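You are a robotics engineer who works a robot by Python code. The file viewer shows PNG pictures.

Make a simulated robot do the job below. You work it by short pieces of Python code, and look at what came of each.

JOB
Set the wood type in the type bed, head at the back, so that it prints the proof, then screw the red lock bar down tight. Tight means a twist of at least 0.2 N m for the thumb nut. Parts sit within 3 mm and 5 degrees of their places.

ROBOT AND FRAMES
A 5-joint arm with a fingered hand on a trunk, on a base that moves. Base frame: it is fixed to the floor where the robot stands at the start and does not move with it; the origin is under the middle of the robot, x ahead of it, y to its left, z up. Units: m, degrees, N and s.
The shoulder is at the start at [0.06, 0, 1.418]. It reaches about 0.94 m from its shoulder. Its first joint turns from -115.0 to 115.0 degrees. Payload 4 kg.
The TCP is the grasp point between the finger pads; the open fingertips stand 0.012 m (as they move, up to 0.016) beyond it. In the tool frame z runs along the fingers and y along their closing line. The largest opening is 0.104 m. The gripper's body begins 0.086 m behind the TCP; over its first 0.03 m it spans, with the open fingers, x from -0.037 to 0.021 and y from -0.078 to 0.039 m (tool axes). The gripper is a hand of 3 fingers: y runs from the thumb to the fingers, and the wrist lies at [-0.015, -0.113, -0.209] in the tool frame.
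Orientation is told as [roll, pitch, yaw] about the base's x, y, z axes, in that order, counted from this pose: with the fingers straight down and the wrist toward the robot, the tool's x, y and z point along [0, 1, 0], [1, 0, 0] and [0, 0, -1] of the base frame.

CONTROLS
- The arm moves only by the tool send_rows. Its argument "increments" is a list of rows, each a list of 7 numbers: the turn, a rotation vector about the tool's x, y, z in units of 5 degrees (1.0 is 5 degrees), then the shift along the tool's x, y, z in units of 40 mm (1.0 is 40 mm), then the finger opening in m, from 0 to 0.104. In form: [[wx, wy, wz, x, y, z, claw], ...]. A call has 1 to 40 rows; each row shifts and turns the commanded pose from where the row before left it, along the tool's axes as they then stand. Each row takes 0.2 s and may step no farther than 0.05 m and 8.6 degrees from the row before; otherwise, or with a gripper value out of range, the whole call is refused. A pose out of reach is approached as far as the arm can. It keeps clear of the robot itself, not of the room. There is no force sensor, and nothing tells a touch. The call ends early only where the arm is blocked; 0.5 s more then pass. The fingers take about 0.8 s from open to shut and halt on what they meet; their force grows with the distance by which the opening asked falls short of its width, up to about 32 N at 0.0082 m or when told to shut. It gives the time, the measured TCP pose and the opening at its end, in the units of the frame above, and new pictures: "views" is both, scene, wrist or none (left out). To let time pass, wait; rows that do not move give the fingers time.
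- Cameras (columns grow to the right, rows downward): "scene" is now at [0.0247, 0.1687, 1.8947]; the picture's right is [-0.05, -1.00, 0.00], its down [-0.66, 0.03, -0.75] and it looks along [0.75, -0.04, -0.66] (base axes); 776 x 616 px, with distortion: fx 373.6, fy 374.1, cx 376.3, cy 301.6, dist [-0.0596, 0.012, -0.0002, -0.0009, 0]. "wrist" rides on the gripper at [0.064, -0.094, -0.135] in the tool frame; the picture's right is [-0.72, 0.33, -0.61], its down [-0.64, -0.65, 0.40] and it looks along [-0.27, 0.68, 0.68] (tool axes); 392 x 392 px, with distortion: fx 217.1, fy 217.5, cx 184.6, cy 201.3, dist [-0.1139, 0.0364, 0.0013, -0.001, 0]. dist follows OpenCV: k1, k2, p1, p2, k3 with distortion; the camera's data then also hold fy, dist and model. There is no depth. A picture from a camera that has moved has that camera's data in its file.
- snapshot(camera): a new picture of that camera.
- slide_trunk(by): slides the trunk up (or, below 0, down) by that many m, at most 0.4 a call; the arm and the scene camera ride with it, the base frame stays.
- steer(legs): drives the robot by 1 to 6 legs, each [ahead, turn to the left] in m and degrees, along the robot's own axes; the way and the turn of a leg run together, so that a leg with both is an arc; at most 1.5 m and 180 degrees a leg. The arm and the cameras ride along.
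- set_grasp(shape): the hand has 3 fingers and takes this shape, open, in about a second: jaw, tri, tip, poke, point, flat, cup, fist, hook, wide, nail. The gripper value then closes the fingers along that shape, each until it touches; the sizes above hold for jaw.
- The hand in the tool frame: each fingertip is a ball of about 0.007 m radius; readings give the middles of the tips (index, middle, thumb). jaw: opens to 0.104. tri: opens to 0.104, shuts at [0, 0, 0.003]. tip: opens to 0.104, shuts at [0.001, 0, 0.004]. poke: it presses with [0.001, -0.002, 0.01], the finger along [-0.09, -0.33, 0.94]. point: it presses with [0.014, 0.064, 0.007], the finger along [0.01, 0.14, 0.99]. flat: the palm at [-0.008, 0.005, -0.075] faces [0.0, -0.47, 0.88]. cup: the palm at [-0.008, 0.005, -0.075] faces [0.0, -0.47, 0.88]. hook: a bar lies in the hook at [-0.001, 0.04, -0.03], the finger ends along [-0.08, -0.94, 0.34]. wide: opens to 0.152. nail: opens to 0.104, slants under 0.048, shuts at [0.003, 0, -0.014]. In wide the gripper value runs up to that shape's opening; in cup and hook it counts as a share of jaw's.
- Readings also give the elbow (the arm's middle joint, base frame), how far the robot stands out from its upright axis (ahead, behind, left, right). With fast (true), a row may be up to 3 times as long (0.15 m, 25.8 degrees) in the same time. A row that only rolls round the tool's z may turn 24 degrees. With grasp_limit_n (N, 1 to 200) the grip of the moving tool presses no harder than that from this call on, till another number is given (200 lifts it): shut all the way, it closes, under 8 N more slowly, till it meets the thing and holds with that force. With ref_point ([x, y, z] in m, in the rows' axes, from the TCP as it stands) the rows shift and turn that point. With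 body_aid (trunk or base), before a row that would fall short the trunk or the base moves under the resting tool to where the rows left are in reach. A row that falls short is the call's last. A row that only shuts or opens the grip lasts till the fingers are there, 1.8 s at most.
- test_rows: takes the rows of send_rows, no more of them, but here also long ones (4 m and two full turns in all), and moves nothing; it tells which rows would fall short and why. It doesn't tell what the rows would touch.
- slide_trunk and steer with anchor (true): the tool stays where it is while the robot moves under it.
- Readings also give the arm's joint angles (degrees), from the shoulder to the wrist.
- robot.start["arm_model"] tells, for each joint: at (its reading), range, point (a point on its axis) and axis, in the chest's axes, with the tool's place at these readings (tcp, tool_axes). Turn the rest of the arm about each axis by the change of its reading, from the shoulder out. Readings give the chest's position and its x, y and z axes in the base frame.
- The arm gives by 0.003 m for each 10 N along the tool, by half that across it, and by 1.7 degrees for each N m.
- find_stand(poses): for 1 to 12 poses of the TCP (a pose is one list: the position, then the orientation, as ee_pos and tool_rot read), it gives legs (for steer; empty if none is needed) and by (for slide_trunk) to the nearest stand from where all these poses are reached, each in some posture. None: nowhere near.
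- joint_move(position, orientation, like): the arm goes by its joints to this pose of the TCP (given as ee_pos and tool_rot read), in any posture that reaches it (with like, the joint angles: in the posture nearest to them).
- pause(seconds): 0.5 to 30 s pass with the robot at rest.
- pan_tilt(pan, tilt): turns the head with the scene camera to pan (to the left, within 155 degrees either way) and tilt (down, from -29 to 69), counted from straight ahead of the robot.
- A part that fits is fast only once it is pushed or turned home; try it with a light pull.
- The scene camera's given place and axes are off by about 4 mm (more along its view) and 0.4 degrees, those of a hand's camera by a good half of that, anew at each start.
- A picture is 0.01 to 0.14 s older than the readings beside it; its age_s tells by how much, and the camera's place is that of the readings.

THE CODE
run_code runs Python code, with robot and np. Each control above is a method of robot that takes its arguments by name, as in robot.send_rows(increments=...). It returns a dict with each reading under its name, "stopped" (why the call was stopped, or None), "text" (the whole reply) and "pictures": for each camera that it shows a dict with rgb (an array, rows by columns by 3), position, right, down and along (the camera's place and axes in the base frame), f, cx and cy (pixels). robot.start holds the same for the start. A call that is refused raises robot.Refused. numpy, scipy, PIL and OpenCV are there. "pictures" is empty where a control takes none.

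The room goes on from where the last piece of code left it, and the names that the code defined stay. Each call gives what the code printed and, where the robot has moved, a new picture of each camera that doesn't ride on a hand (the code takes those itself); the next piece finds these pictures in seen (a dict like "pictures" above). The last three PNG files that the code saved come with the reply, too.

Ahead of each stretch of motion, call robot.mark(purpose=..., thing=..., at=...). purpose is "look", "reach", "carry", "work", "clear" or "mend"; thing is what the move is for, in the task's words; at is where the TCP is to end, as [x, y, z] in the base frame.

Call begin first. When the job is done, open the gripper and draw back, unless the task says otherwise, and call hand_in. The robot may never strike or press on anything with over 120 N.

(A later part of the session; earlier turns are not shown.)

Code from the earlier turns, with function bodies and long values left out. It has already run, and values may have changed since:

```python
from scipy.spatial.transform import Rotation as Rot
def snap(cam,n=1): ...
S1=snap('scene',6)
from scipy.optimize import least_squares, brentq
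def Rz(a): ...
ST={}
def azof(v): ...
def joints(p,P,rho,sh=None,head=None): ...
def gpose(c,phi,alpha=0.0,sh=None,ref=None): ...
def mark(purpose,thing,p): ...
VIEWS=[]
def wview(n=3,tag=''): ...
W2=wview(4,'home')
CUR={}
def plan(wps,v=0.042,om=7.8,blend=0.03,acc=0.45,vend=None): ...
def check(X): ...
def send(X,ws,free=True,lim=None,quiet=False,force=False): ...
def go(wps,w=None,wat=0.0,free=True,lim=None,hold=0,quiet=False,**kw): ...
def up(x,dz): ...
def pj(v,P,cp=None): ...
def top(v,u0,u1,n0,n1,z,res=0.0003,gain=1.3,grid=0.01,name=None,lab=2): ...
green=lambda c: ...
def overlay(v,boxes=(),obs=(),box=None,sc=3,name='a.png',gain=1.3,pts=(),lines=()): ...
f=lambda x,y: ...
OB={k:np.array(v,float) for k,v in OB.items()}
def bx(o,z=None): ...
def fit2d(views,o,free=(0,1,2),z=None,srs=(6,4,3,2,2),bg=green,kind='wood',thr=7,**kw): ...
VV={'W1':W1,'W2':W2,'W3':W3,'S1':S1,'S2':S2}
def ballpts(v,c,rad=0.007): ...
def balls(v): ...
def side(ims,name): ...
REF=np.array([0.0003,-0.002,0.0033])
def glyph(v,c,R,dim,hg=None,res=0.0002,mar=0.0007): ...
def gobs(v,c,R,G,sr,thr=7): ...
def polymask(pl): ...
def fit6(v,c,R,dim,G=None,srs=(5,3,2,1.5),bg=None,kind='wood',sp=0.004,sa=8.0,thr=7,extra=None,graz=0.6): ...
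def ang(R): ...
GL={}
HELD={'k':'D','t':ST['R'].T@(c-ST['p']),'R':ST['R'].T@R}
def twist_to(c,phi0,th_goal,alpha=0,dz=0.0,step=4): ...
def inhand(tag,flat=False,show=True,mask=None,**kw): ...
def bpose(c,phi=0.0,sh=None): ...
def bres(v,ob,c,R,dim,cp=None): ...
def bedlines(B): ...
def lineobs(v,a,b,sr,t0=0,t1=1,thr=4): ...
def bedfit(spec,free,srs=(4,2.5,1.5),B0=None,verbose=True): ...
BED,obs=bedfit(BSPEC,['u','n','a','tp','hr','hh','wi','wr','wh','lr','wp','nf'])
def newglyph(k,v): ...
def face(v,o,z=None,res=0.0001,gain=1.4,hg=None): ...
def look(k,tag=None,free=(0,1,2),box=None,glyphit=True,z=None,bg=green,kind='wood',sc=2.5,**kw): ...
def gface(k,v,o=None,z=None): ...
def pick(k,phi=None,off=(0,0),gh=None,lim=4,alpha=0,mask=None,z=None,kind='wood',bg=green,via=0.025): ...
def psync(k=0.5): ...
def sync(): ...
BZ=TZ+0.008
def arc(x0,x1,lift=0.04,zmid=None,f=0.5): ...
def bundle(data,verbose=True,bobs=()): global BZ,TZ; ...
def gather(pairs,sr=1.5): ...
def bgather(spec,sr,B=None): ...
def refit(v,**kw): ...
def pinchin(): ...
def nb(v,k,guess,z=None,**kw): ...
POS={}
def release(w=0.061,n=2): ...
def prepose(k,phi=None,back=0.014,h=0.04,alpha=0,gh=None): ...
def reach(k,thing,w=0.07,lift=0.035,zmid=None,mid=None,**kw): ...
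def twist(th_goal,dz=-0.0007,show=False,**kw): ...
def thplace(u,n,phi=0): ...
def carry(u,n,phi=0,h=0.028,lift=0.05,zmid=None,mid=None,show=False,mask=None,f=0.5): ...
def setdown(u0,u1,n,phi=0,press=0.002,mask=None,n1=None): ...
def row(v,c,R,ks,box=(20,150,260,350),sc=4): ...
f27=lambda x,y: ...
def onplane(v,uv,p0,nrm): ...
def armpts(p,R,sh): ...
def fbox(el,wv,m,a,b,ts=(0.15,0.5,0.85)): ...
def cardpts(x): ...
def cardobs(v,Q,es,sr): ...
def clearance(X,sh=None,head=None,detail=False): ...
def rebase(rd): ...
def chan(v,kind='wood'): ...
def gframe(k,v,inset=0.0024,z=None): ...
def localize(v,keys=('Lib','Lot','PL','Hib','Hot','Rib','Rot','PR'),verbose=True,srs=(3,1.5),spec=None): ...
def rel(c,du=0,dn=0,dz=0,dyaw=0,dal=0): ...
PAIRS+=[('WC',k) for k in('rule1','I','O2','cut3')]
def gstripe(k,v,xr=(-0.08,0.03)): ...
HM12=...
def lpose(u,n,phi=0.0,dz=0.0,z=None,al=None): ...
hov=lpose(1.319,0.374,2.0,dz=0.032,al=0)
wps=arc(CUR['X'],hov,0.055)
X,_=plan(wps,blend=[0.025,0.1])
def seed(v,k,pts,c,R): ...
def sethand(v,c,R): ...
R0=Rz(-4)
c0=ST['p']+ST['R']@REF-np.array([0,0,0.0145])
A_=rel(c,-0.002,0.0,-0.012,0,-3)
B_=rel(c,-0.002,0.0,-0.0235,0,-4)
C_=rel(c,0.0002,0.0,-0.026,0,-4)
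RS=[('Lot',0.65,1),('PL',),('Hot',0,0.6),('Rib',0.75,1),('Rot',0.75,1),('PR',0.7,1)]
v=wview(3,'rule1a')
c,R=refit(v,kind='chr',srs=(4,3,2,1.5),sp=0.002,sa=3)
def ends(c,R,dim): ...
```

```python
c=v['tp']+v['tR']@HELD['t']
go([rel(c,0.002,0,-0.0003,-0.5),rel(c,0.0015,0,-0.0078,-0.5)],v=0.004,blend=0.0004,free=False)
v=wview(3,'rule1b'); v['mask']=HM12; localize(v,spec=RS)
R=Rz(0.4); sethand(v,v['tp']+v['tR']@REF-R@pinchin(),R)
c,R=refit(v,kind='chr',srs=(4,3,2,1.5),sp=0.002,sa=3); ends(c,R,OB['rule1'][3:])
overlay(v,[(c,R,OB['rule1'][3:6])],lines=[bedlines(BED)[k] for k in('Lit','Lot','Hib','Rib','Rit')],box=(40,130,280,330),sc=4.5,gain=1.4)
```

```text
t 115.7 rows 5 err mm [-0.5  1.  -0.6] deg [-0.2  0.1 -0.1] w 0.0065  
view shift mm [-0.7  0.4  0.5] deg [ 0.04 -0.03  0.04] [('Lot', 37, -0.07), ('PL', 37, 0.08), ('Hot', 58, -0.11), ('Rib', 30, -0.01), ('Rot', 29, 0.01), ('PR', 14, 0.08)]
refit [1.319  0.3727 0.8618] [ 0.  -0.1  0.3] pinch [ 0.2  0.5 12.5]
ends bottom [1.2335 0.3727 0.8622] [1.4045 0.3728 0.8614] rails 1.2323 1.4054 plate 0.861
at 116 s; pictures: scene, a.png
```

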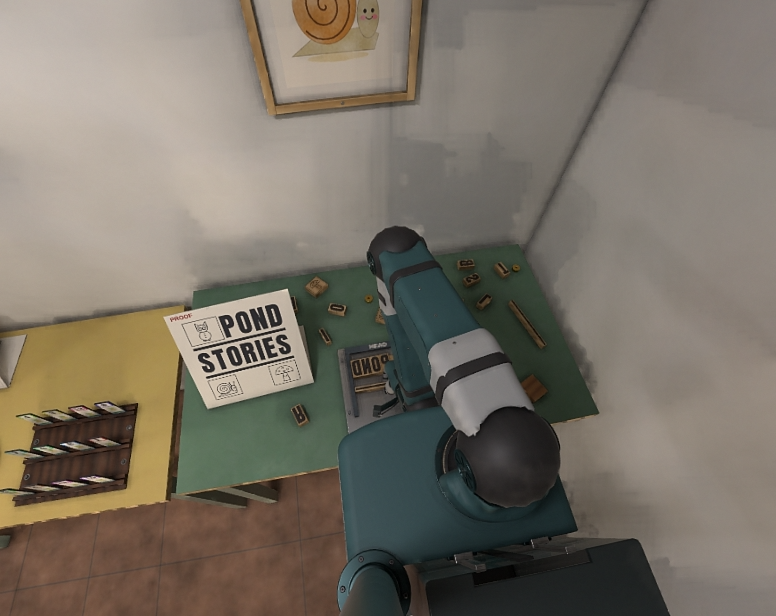

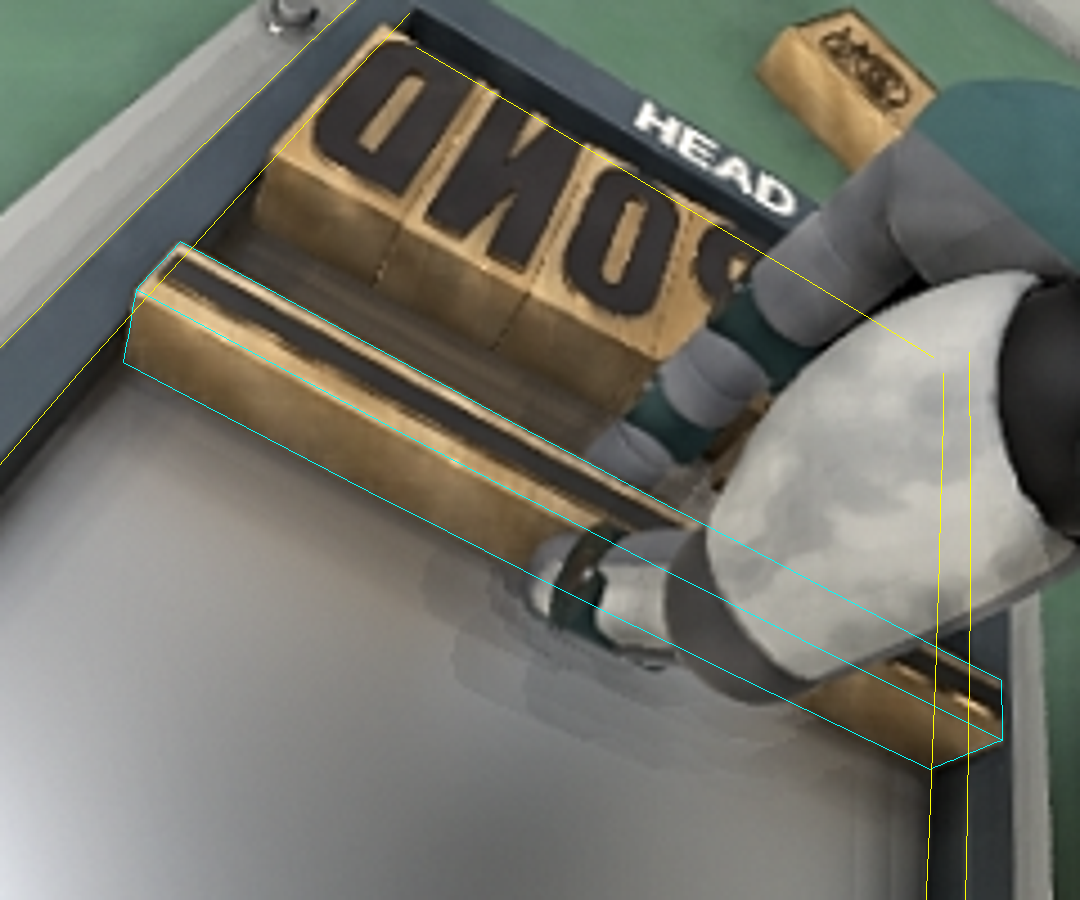

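```python
POS['rule1']=np.array([1.319,0.3727,0.0])
TH=np.array([0.0002,-0.0525,0.003])
def tpose(u,n,z,al=-18,phi=0): return gpose((u,n,z),phi,al,ref=TH)[0]
def thumbpush(u,n0,n1,thing,zt=0.009,lim=12,phi=0,w_rel=0.024):
    mark('work',thing,tpose(u,n1,BZ+zt,phi=phi))
    release(w_rel)
    x0=CUR['X']; a=tpose(u,n0-0.014,BZ+0.03,phi=phi); b=tpose(u,n0-0.012,BZ+zt,phi=phi)
    X,idx=plan([up(x0,0.028),a,b],v=[0.02,0.02,0.012],blend=[0.006,0.008]); ws=[CUR['w'] if i<0.95 else 0.09 for i in idx]
    print(clearance(X),check(X)[1].any()); send(X,ws,free=False,lim=lim)
thumbpush(1.319,0.3665,0.4195,'rule and first row, to the head')
v=wview(2,'push1'); print(ST['rd']['fingertips'],ST['p']+ST['R']@ST['tips'][2],ST['p']+ST['R']@ST['tips'][0])
overlay(v,[bx(np.r_[POS['rule1'],OB['rule1'][3:]],BZ)],lines=balls(v),sc=2.3,gain=1.4)
```

```text
released 0.0237
{'table': 0.022, 'wall': 0.366, 'card': 0.191, 'rwall': 0.529} False
t 119.1 rows 7 err mm [-1.6  0.3 -0.2] deg [-0.1  0.2  0.1] w 0.0927  
[[0.0011, 0.0524, 0.0041], [-0.0094, -0.0031, -0.0461], [-0.0003, -0.0524, 0.0024]] [1.318  0.3548 0.8704] [1.3163 0.4549 0.9012]
at 119 s; pictures: scene, a.png
```

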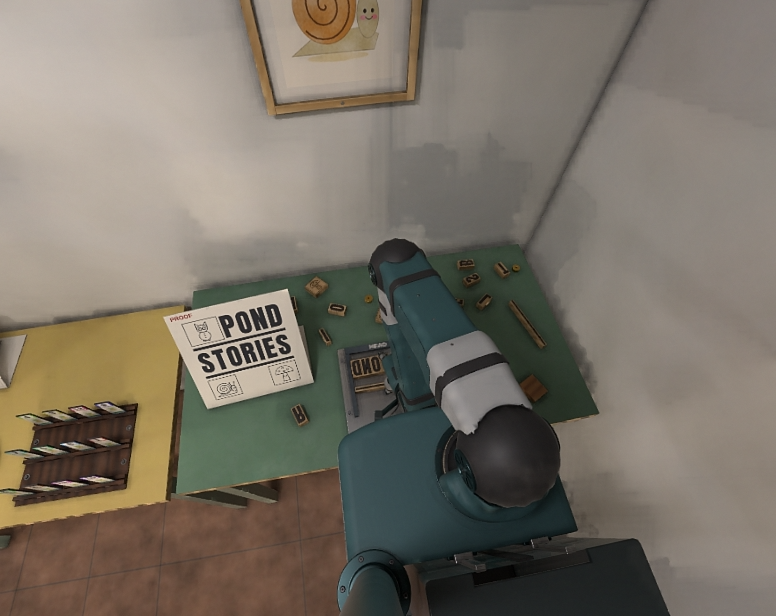

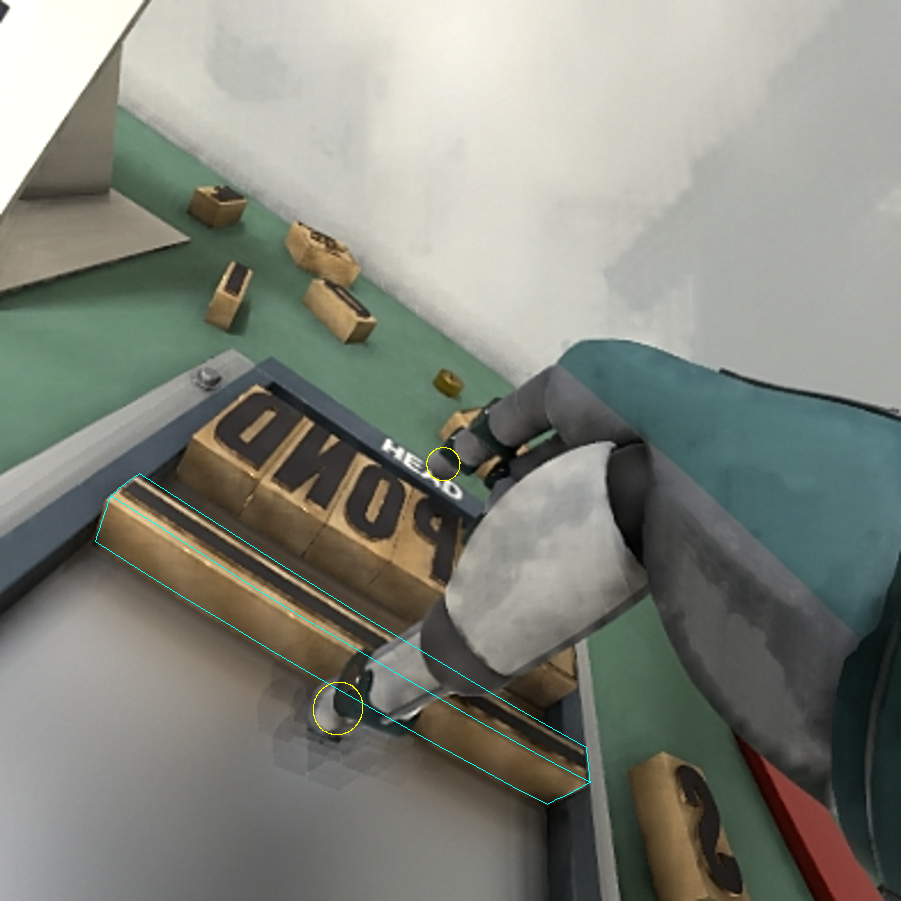

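```python
go([tpose(1.320,0.4180,BZ+0.009)],v=0.009,free=False,hold=1)
print(ST['rd']['fingertips'],ST['p']+ST['R']@ST['tips'][2])
v=wview(3,'push1b')
OB['rule1'][:3]=[1.319,0.429,0]
c,R,obs,e,sd=fit6(v,*bx(OB['rule1'],BZ),G=GL['rule1'],kind='chr',srs=(3,2,1.5),sp=[0.003,0.004,0.0004],sa=[0.5,0.3,3]); print(c,ang(R),e)
overlay(v,[(c,R,OB['rule1'][3:])],lines=[bedlines(BED)[k] for k in('Lit','Lot','Hot','Rib','Rit')],box=(0,130,300,370),sc=3.6,gain=1.4)
```

```text
t 121.8 rows 11 err mm [-0.1 -0.5  1.2] deg [-0.1  0.1 -0. ] w 0.0932  
[[0.0011, 0.0524, 0.0041], [-0.0094, -0.0031, -0.0461], [0.0003, -0.0541, 0.0035]] [1.3196 0.4161 0.8704]
[1.3194 0.427  0.862 ] [ 0.0235 -1.54    0.0045] 0.27993081773032796
at 122 s; pictures: scene, a.png
```

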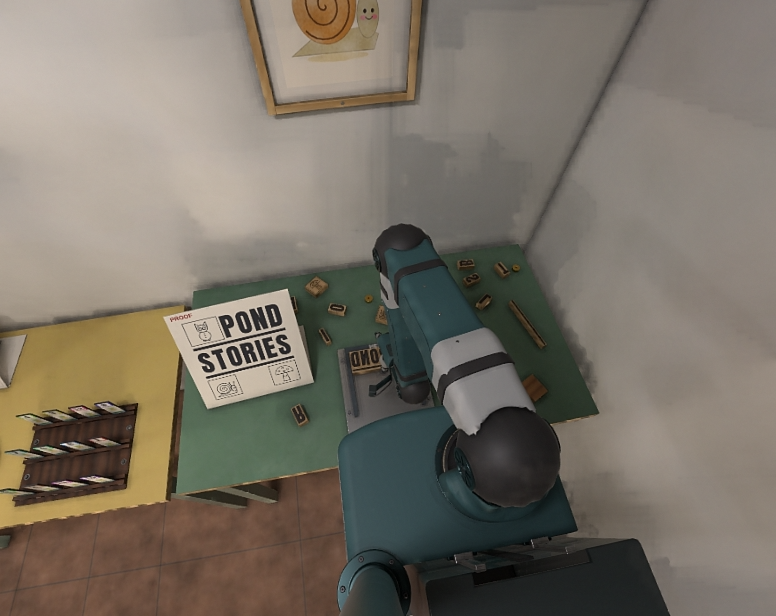

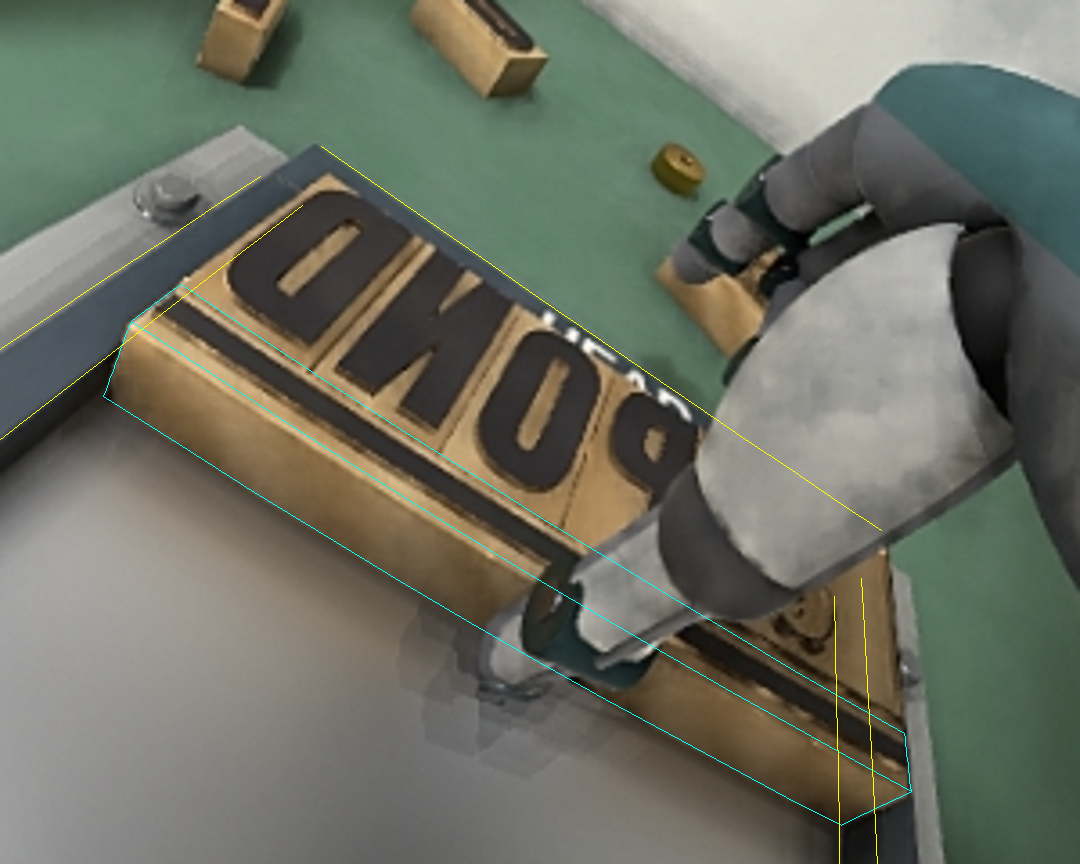

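```python
va=v
LS2=[('Lot',0.1,1),('PL',),('Hot',0,0.3),('Rib',0.55,1),('Rot',0.55,1),('PR',0.5,1),('Lib',0.45,1)]
def rulepos(v,k,n):
    o=OB[k].copy();o[:3]=[1.319,n,0]
    c,R,obs,e,sd=fit6(v,*bx(o,BZ),G=GL[k],kind='chr',srs=(3,2,1.5),sp=[0.003,0.004,0.0003],sa=[0.3,0.2,3]); print(k,c,ang(R).round(1),'%.2f'%e); return c,R
localize(va,spec=LS2); rulepos(va,'rule1',0.428)
go([tpose(1.320,0.4205,BZ+0.009)],v=0.003,free=False)
print(ST['rd']['fingertips'][2],ST['p']+ST['R']@ST['tips'][2])
v=wview(3,'push1c'); localize(v,spec=LS2); c,R=rulepos(v,'rule1',0.428)
```

```text
view shift mm [-0.4  0.2  0.2] deg [ 0.01  0.01 -0.  ] [('Lot', 20, -0.14), ('PL', 16, 0.06), ('Hot', 30, -0.0)]
rule1 [1.3191 0.4274 0.8622] [ 0.  -0.9 -0. ] 0.37
t 122.9 rows 3 err mm [-2.  -1.9  1.2] deg [-0.2  0.2 -0.1] w 0.0928  
[-0.0013, -0.0545, 0.003] [1.3193 0.4167 0.8706]
view shift mm [0.3 0.2 0. ] deg [ 0.01 -0.01 -0.  ] [('Lot', 20, -0.03), ('PL', 16, 0.09), ('Hot', 30, 0.01)]
rule1 [1.3188 0.4275 0.8619] [-0.2 -0.9  0. ] 0.32
at 123 s; pictures: scene
```

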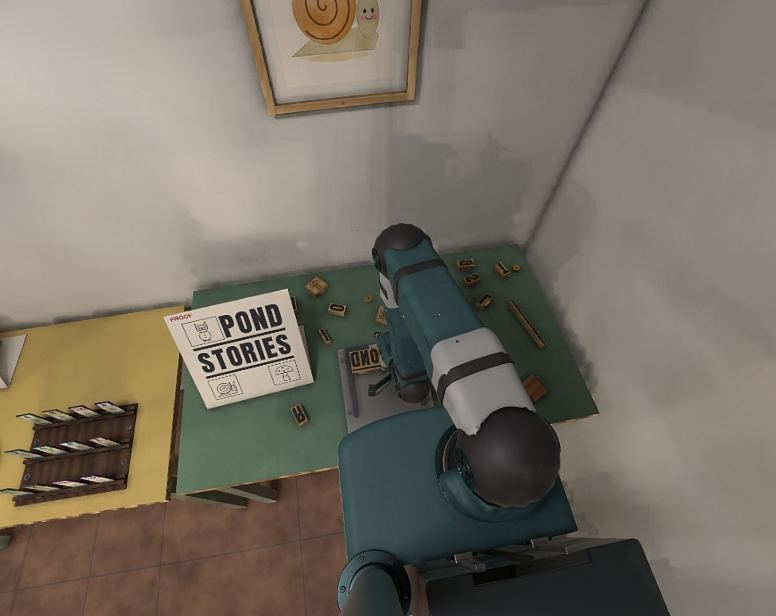

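```python
POS['rule1']=np.array([1.319,0.4275,0]); N2=0.366
o=OB['S2']; print(o); PH=o[2]-180+11
g,pre,th=prepose('S2',phi=PH,back=0.016); print(th,clearance(g),joints(g[:3],g[3],g[4]))
gp,thp=gpose((1.25,N2,BZ+0.013),191); print('place',thp,clearance(gp),gp)
mark('clear','rule and first row',CUR['X']+[0,-0.008,0.04,0,0])
x0=CUR['X']; wps=[x0+[0,-0.009,0.002,0,0],x0+[0.004,-0.009,0.04,0,0],np.r_[1.52,0.56,0.95,(x0[3:]+pre[3:])/2],pre]
X,idx=plan(wps,blend=[0.005,0.02,0.12]); print(clearance(X[3:]))
mark('reach','wood type S',g)
go(wps,blend=[0.005,0.02,0.12],w=0.068,wat=2.0,lim=4)
v,o2=look('S2')
```

```text
[  1.6667   0.6784 106.1714   0.0265   0.0513   0.0202]
32.006796269012185 {'table': 0.008, 'wall': 0.114, 'card': 0.457, 'rwall': 0.206} (array([ 26.1408,  93.3878,  66.7583, -27.5699,  46.0846]), np.float64(0.6207258418458736))
place 17.48158632737968 {'table': 0.018, 'wall': 0.32, 'card': 0.046, 'rwall': 0.671} [   1.2491    0.3638    0.8771   77.3844 -152.375 ]
{'table': 0.048, 'wall': 0.121, 'card': 0.235, 'rwall': 0.219}
t 126.0 rows 13 err mm [-0.9 -0.1 -0.1] deg [-0.1 -0.1  0.2] w 0.0661  
S2 was [  1.6667   0.6784 106.1714] now [  1.6681   0.6776 106.9027   0.0265   0.0513   0.0202] n 46 rms 0.11
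at 126 s; pictures: scene, a.png
```

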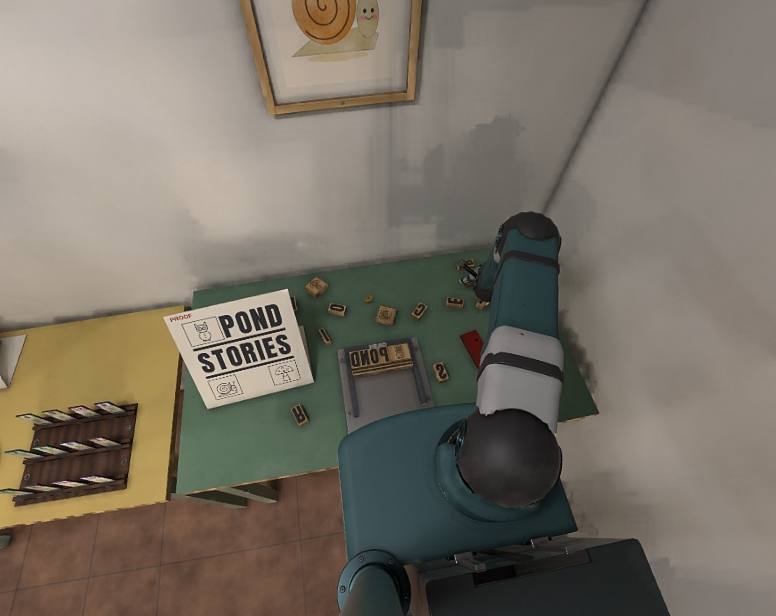

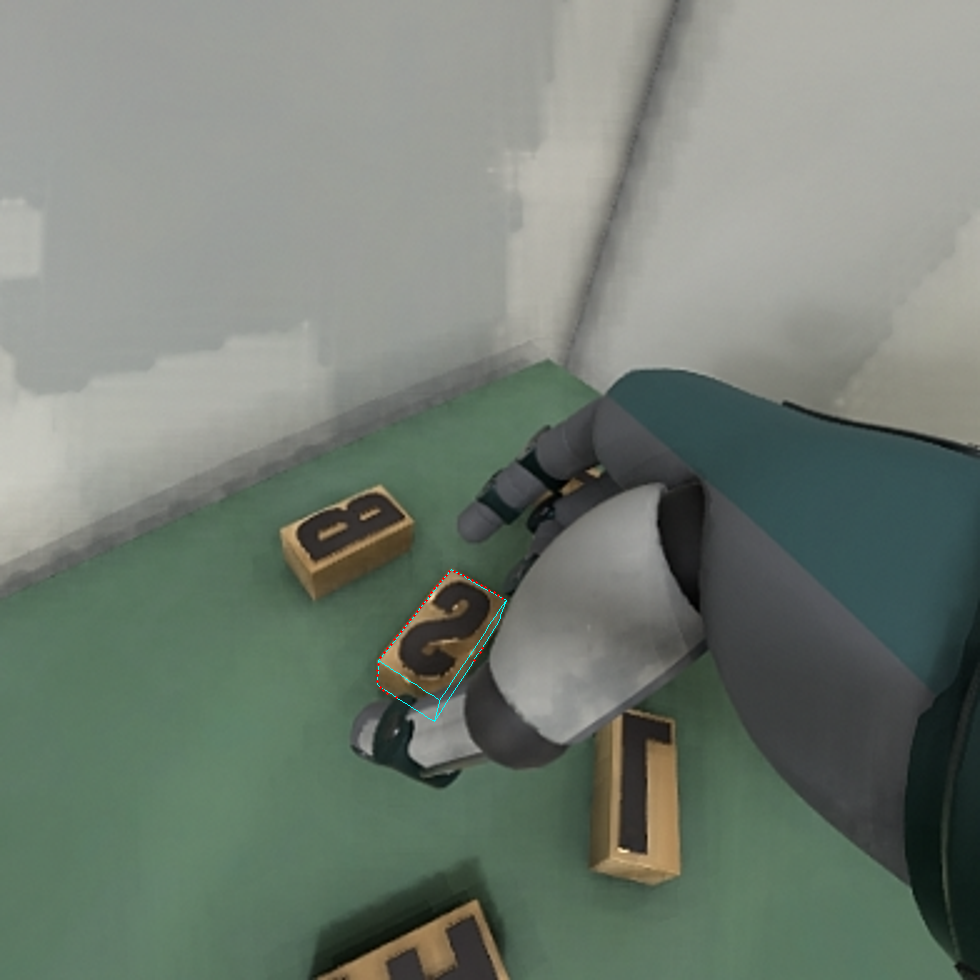

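```python
OB['S2']=o2; gface('S1',W2); GL['S2']=GL['S1']
v,c,R=pick('S2',phi=o2[2]-180+11,gh=0.0142)
mark('carry','wood type S',gp)
v,c,R=twist(12.0,dz=-0.0008,show=True)
print(azof(ST['R'][:,1]),bpose((1.25,N2,BZ),0))
```

```text
theta 30.9
t 127.4 rows 5 err mm [-1.3  2.5 -0.9] deg [ 0.1 -0.   0. ] w 0.0661  
grip t 128.7 w 0.0478 tips [0.0, 0.0314, 0.0044] [0.0005, -0.0337, 0.0032] dp [-1.   0.2  1.2]
S2 at [1.6671 0.6773 0.8541] yaw,tilts [107.7   1.5  -1.1] rms 0.27 n [92, 172] sd [0.1 0.2 0.4 0.3 0.3 0.2] pinch in block [ 0.7  0.2 13.6]
twist to -42.3 {'table': 0.008, 'wall': 0.097, 'card': 0.459, 'rwall': 0.204}
t 130.6 rows 7 err mm [-2.6 -0.5 -0.5] deg [0.1 0.  0. ] w 0.0489  
S2 at [1.6651 0.6765 0.8537] yaw,tilts [128.4   1.    1.1] rms 0.33 n [91, 149] sd [0.  0.3 0.4 0.3 0.2 0.2] pinch in block [ 0.1 -0.5 11.5]
-42.26635799004102 (array([   1.2475,    0.3633,    0.8755,   80.2047, -149.488 ]), array([ 0.2991,  0.5869, -7.3561]))
at 131 s; pictures: scene, a.png
```

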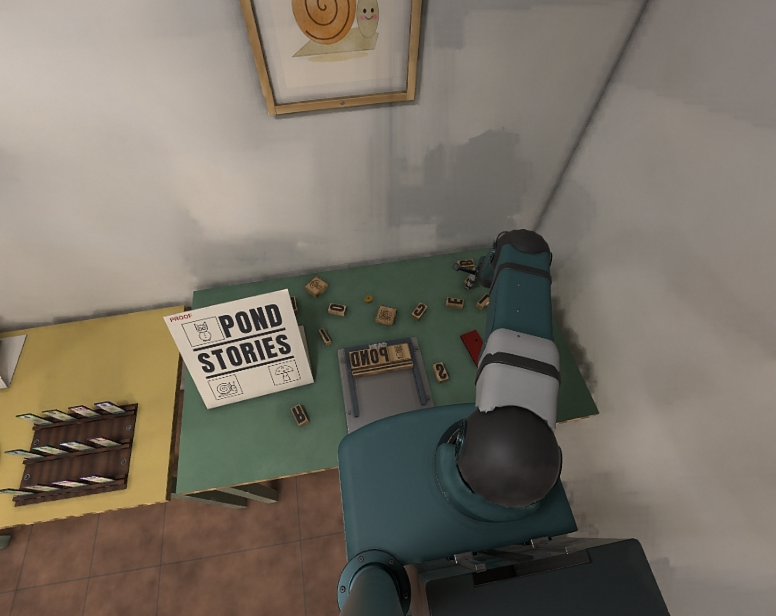

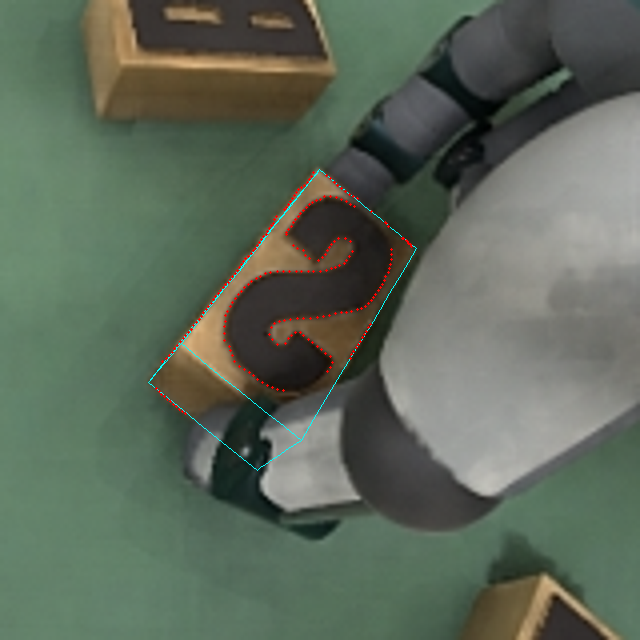

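```python
v,c,R=carry(1.255,N2,h=0.026,zmid=0.975,f=0.45)
FS=[('Rib',0.4,1),('Rot',0.0,1),('Rit',0.4,1),('PR',),('PF',0.5,1),('Ret',)]
localize(v,spec=FS); c,R=refit(v,kind='chr')
overlay(v,[(c,R,OB['S2'][3:])],lines=[bedlines(BED)[k] for k in('Lit','Lot','Hit','Rib','Rit','PF')],sc=2.7,gain=1.4)
```

```text
{'table': 0.044, 'wall': 0.097, 'card': 0.052, 'rwall': 0.214}
t 137.9 rows 34 err mm [-0.9  0.6  0.8] deg [0.1 0.2 0.1] w 0.0479  
S2 at [1.254  0.3663 0.8874] yaw,tilts [ 1.5  1.9 -1.2] rms 0.25 n [105, 128] sd [0.1 0.2 0.3 0.3 0.5 0.2] pinch in block [ 0.4  0.2 11.9]
view shift mm [0.7 0.4 0.2] deg [-0.01 -0.04  0.05] [('Rib', 24, -0.12), ('Rot', 30, -0.05), ('Rit', 47, 0.04), ('PR', 32, 0.1), ('PF', 27, 0.0), ('Ret', 4, 0.15)]
refit [1.2549 0.3666 0.8876] [ 1.5  1.9 -1.2] pinch [-0.5 -0.1 11.7]
at 138 s; pictures: scene, a.png
```

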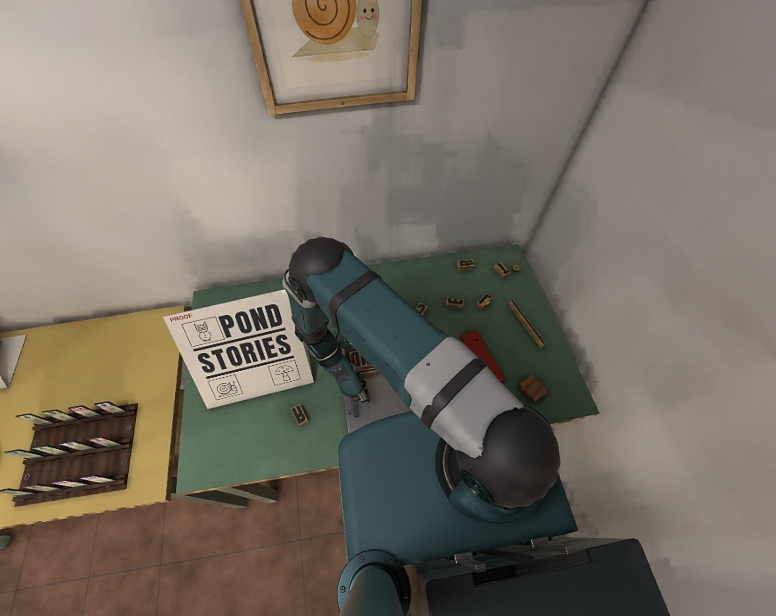

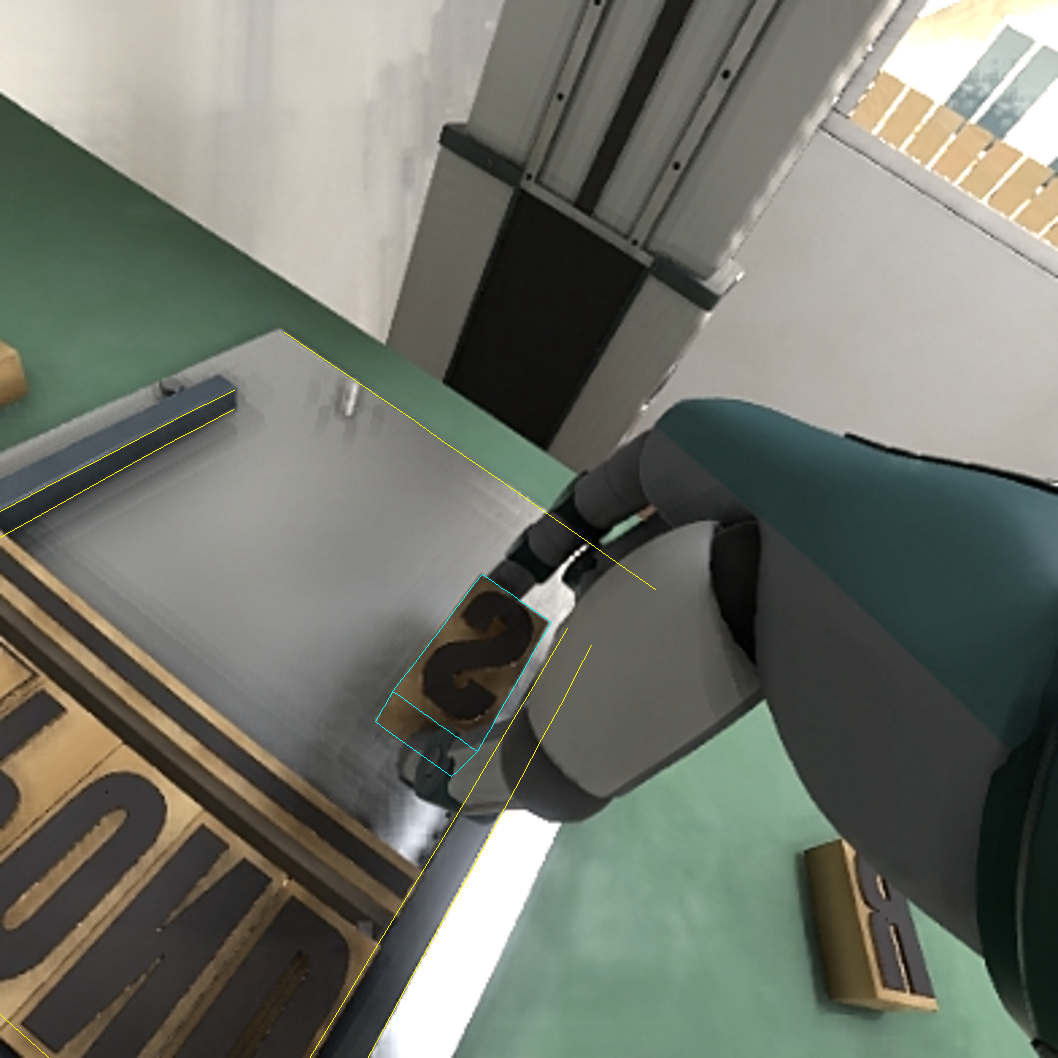

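```python
top(v,1.22,1.41,0.36,0.50,BZ+0.0206,0.0002,name='a.png',gain=1.6)
S7=snap('scene',2)
v1=[x for x in VIEWS if x['tag']=='push1c'][0]
top(v1,1.22,1.41,0.36,0.50,BZ+0.0206,0.0002,name='b.png',gain=1.4)
```

```text
at 138 s; pictures: a.png, b.png
```

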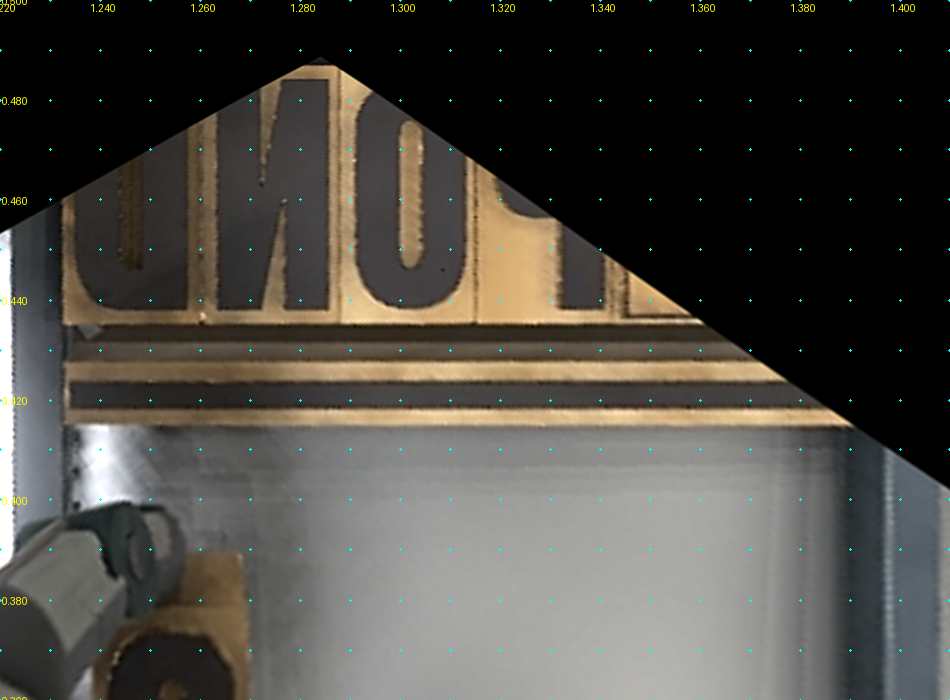

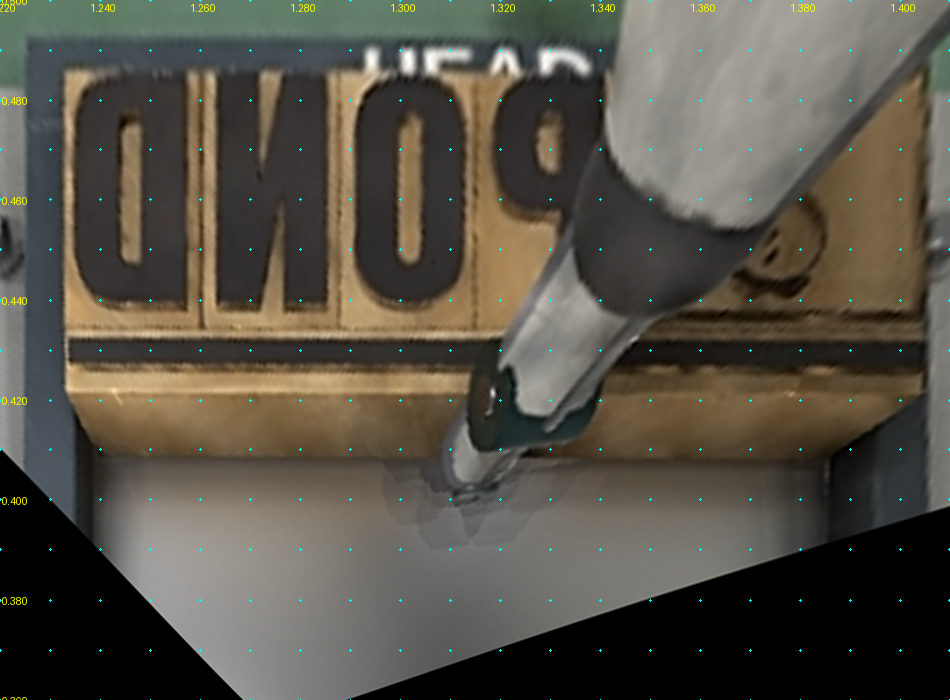

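```python
N2=0.363; POS['rule1'][1]=0.4213
def setdown(u0,u1,n,phi=0,press=0.0012,mask=None,n1=None,glide=0.0003):
    n1=n if n1 is None else n1
    a=lpose(u0,n,phi,dz=0.008);b=lpose(u0,n,phi,dz=-press);c_=lpose(u1,n1,phi,dz=-glide)
    go([a,b,c_] if abs(u0-u1)+abs(n-n1)>1e-4 else [a,b],v=[0.015,0.007,0.005],blend=[0.003,0.0005],free=False)
    return inhand(HELD['k']+'set',kind='chr',flat=True,show=False,mask=mask)
print(clearance(lpose(1.252,N2)))
v,c,R=setdown(1.252,1.252,N2)
POS['S2']=np.r_[c[:2],0]
mark('clear','wood type S',up(CUR['X'],0.035)); release(0.062)
o=OB['E']; print(o)
for a in('preP','preN','W1'): print(a); 
ims=[face(VV['preP'],OB['E']),face(VV['preN'],OB['E']),face(S1,OB['E'])]; side(ims,'a.png')
az=azof(np.array([o[0],o[1],0])-ST['sh']); print('az',az)
```

```text
{'table': 0.019, 'wall': 0.311, 'card': 0.028, 'rwall': 0.674}
t 139.3 rows 5 err mm [-0.6  0.6 -0.8] deg [ 0.  -0.2  0. ] w 0.0479  
S2 at [1.2502 0.3647 0.8627] yaw,tilts [-0.1  1.2  1.8] rms 0.24 n [87, 124] sd [0.1 0.4 0.5 0.3 0.7 0.2] pinch in block [ 0.5 -1.   8.1]
released 0.0643
[   1.5862    0.6028 -108.8397    0.0218    0.0513    0.0202]
preP
preN
W1
az -20.008671706960495
at 141 s; pictures: scene, a.png
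```

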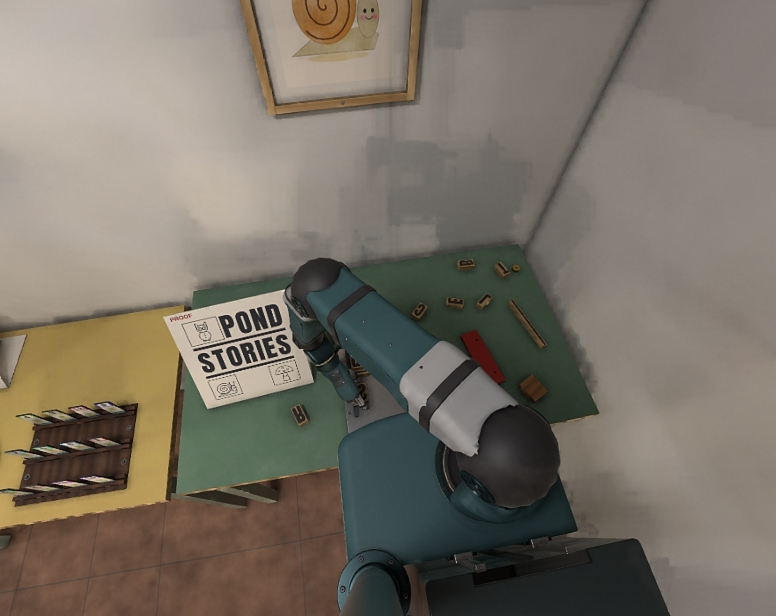

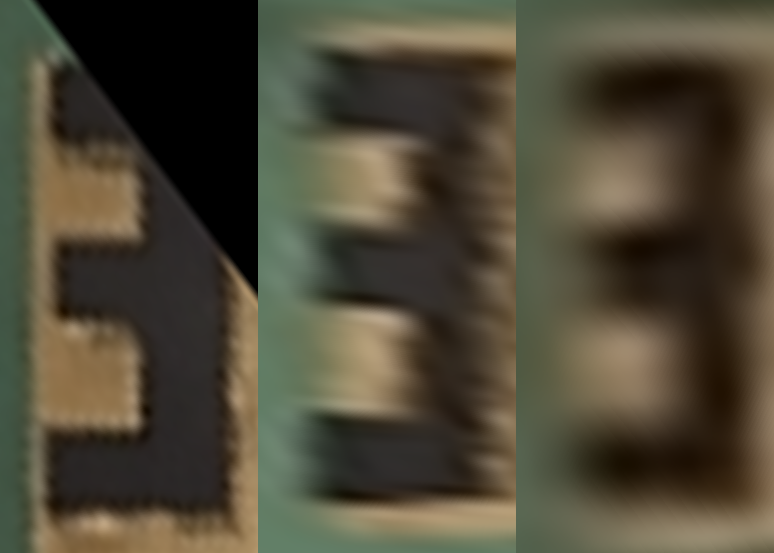

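```python
PH=OB['E'][2]+90-7
reach('E','wood type E',w=0.045,phi=PH,zmid=0.97,back=0.02)
v,o2=look('E',free=(0,1,2,3))
```

```text
theta 2.9 {'table': 0.053, 'wall': 0.177, 'card': 0.055, 'rwall': 0.316} {'table': 0.013, 'wall': 0.159, 'card': 0.362, 'rwall': 0.307}
t 147.5 rows 32 err mm [-1.2  1.1 -2. ] deg [-0.1  0.1  0. ] w 0.0458  
E was [   1.5862    0.6028 -108.8397] now [   1.5864    0.6037 -108.8315    0.0236    0.0513    0.0202] n 69 rms 0.19
at 148 s; pictures: scene, a.png
```

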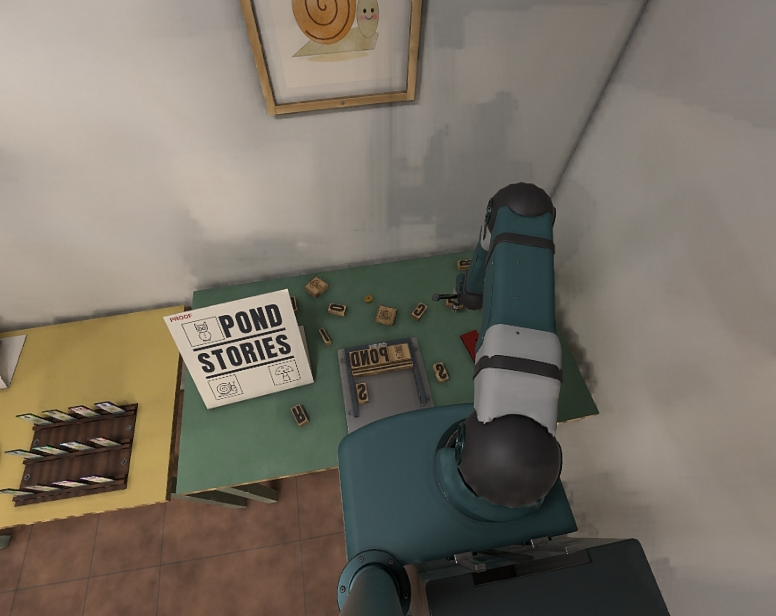

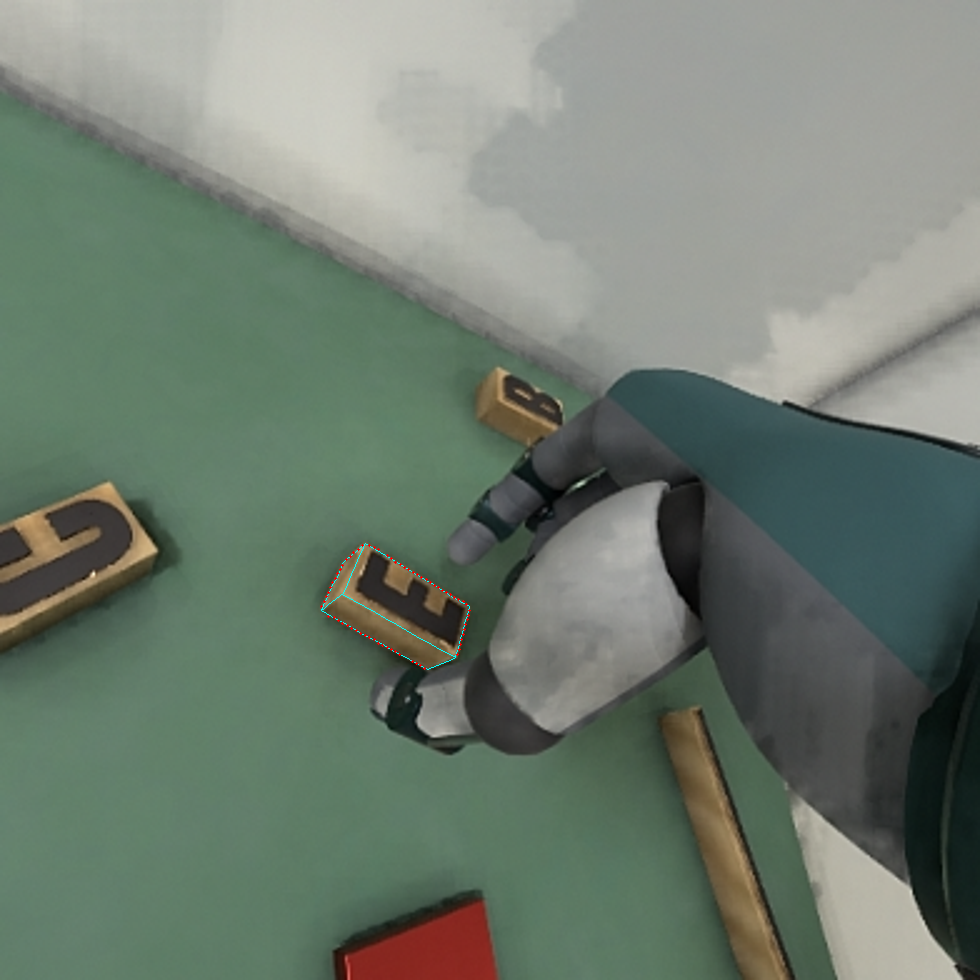

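```python
VV['preE']=v; PAIRS+=[('preE','E')]
OB['E']=o2; OB['E'][3]=0.0228; gface('E',v)
v,c,R=pick('E',phi=o2[2]+90-7,mask=HM12,gh=0.015)
mark('work','wood type E, turned on the table',CUR['X'])
cc=CUR['p']+CUR['R']@REF
wp,ph1=twist_to(cc,azof(CUR['R'][:,1]),-40,dz=-0.0005); X,_=plan(wp,om=7,blend=0.004); print(ph1,clearance(X))
go(wp,free=False,om=7,blend=0.004)
o=OB['E'].copy(); cm=ST['p']+ST['R']@REF; o[:3]=[cm[0],cm[1],azof(ST['R'][:,1])-90+5]
v=wview(3,'Etw1'); v['mask']=HM12; c,R,obs,e,sd=fit6(v,*bx(o),G=GL['E'],bg=green,srs=(7,5,3,2,1.5)); print(c,ang(R),e,ST['rd']['fingertips'])
overlay(v,[(c,R,o[3:])],obs,box=(80,150,260,330),sc=4,gain=1.5)
```

```text
theta 3.0
t 149.0 rows 5 err mm [ 0.6 -0.2  2.4] deg [ 0.2 -0.3  0.1] w 0.0458  
grip t 150.7 w 0.0211 tips [-0.0003, 0.0168, 0.0043] [-0.0005, -0.0175, 0.003] dp [ 0.6 -0.2  1.9]
E at [1.5854 0.6031 0.8566] yaw,tilts [-109.6    0.4   -0.5] rms 0.17 n [85, 46] sd [0.4 0.2 0.6 0.3 0.5 0.4] pinch in block [-0.8  1.4 12.7]
22.81715200915655 {'table': 0.005, 'wall': 0.152, 'card': 0.352, 'rwall': 0.308}
t 153.5 rows 12 err mm [ 0.4 -1.3  0.5] deg [ 0.  -0.1 -0.1] w 0.0195  
[1.5853 0.604  0.8511] [-66.595    0.2812   0.5149] 0.09224935640344091 [[-0.0003, 0.0168, 0.0043], [-0.0091, -0.003, -0.0544], [-0.0005, -0.0175, 0.003]]
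at 154 s; pictures: scene, a.png
```

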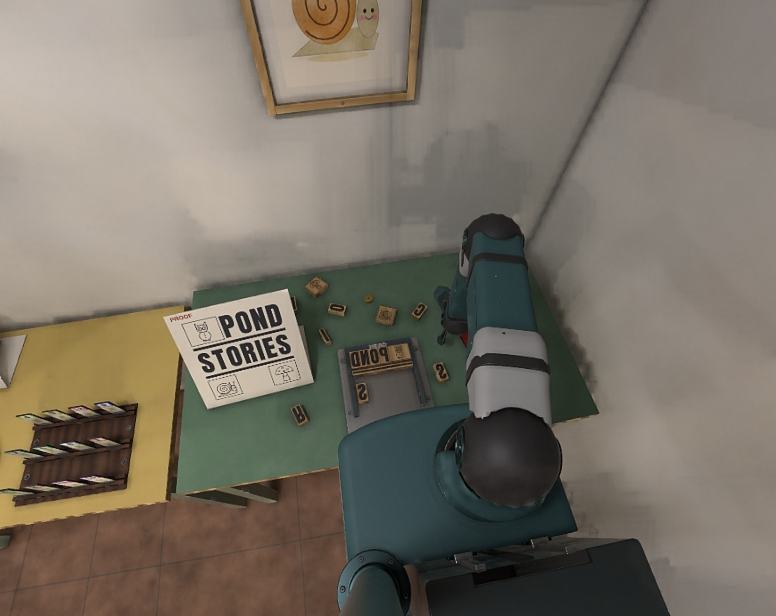

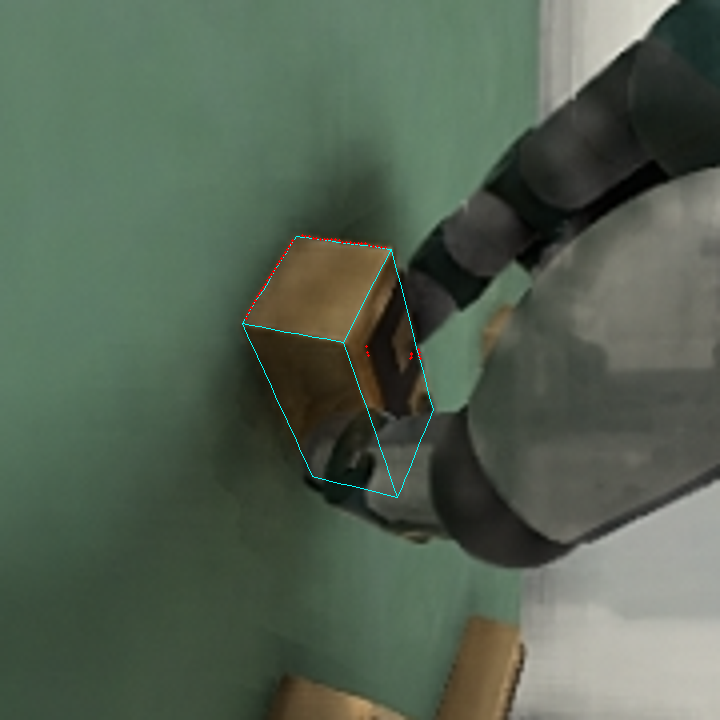

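```python
OB['E'][:3]=[c[0],c[1],ang(R)[0]]
release(0.045)
g,pre,th=prepose('E',phi=OB['E'][2]+8,back=0.008,h=0.03); mark('reach','wood type E',g); print(th)
wps=[up(CUR['X'],0.028),pre]; X,_=plan(wps,blend=0.01); print(clearance(X),clearance(g))
go(wps,blend=0.01,w=0.068,wat=1.0)
v,o2=look('E',box=(80,160,280,340),sc=4)
```

```text
released 0.0441
31.542111725461154
{'table': 0.014, 'wall': 0.161, 'card': 0.341, 'rwall': 0.291} {'table': 0.008, 'wall': 0.185, 'card': 0.382, 'rwall': 0.284}
t 158.8 rows 17 err mm [-1.3 -1.5  1. ] deg [-0.1 -0.1  0. ] w 0.0664  
E was [  1.5853   0.604  -66.595 ] now [  1.5856   0.6033 -67.795    0.0228   0.0513   0.0202] n 54 rms 0.23
at 159 s; pictures: scene, a.png
```

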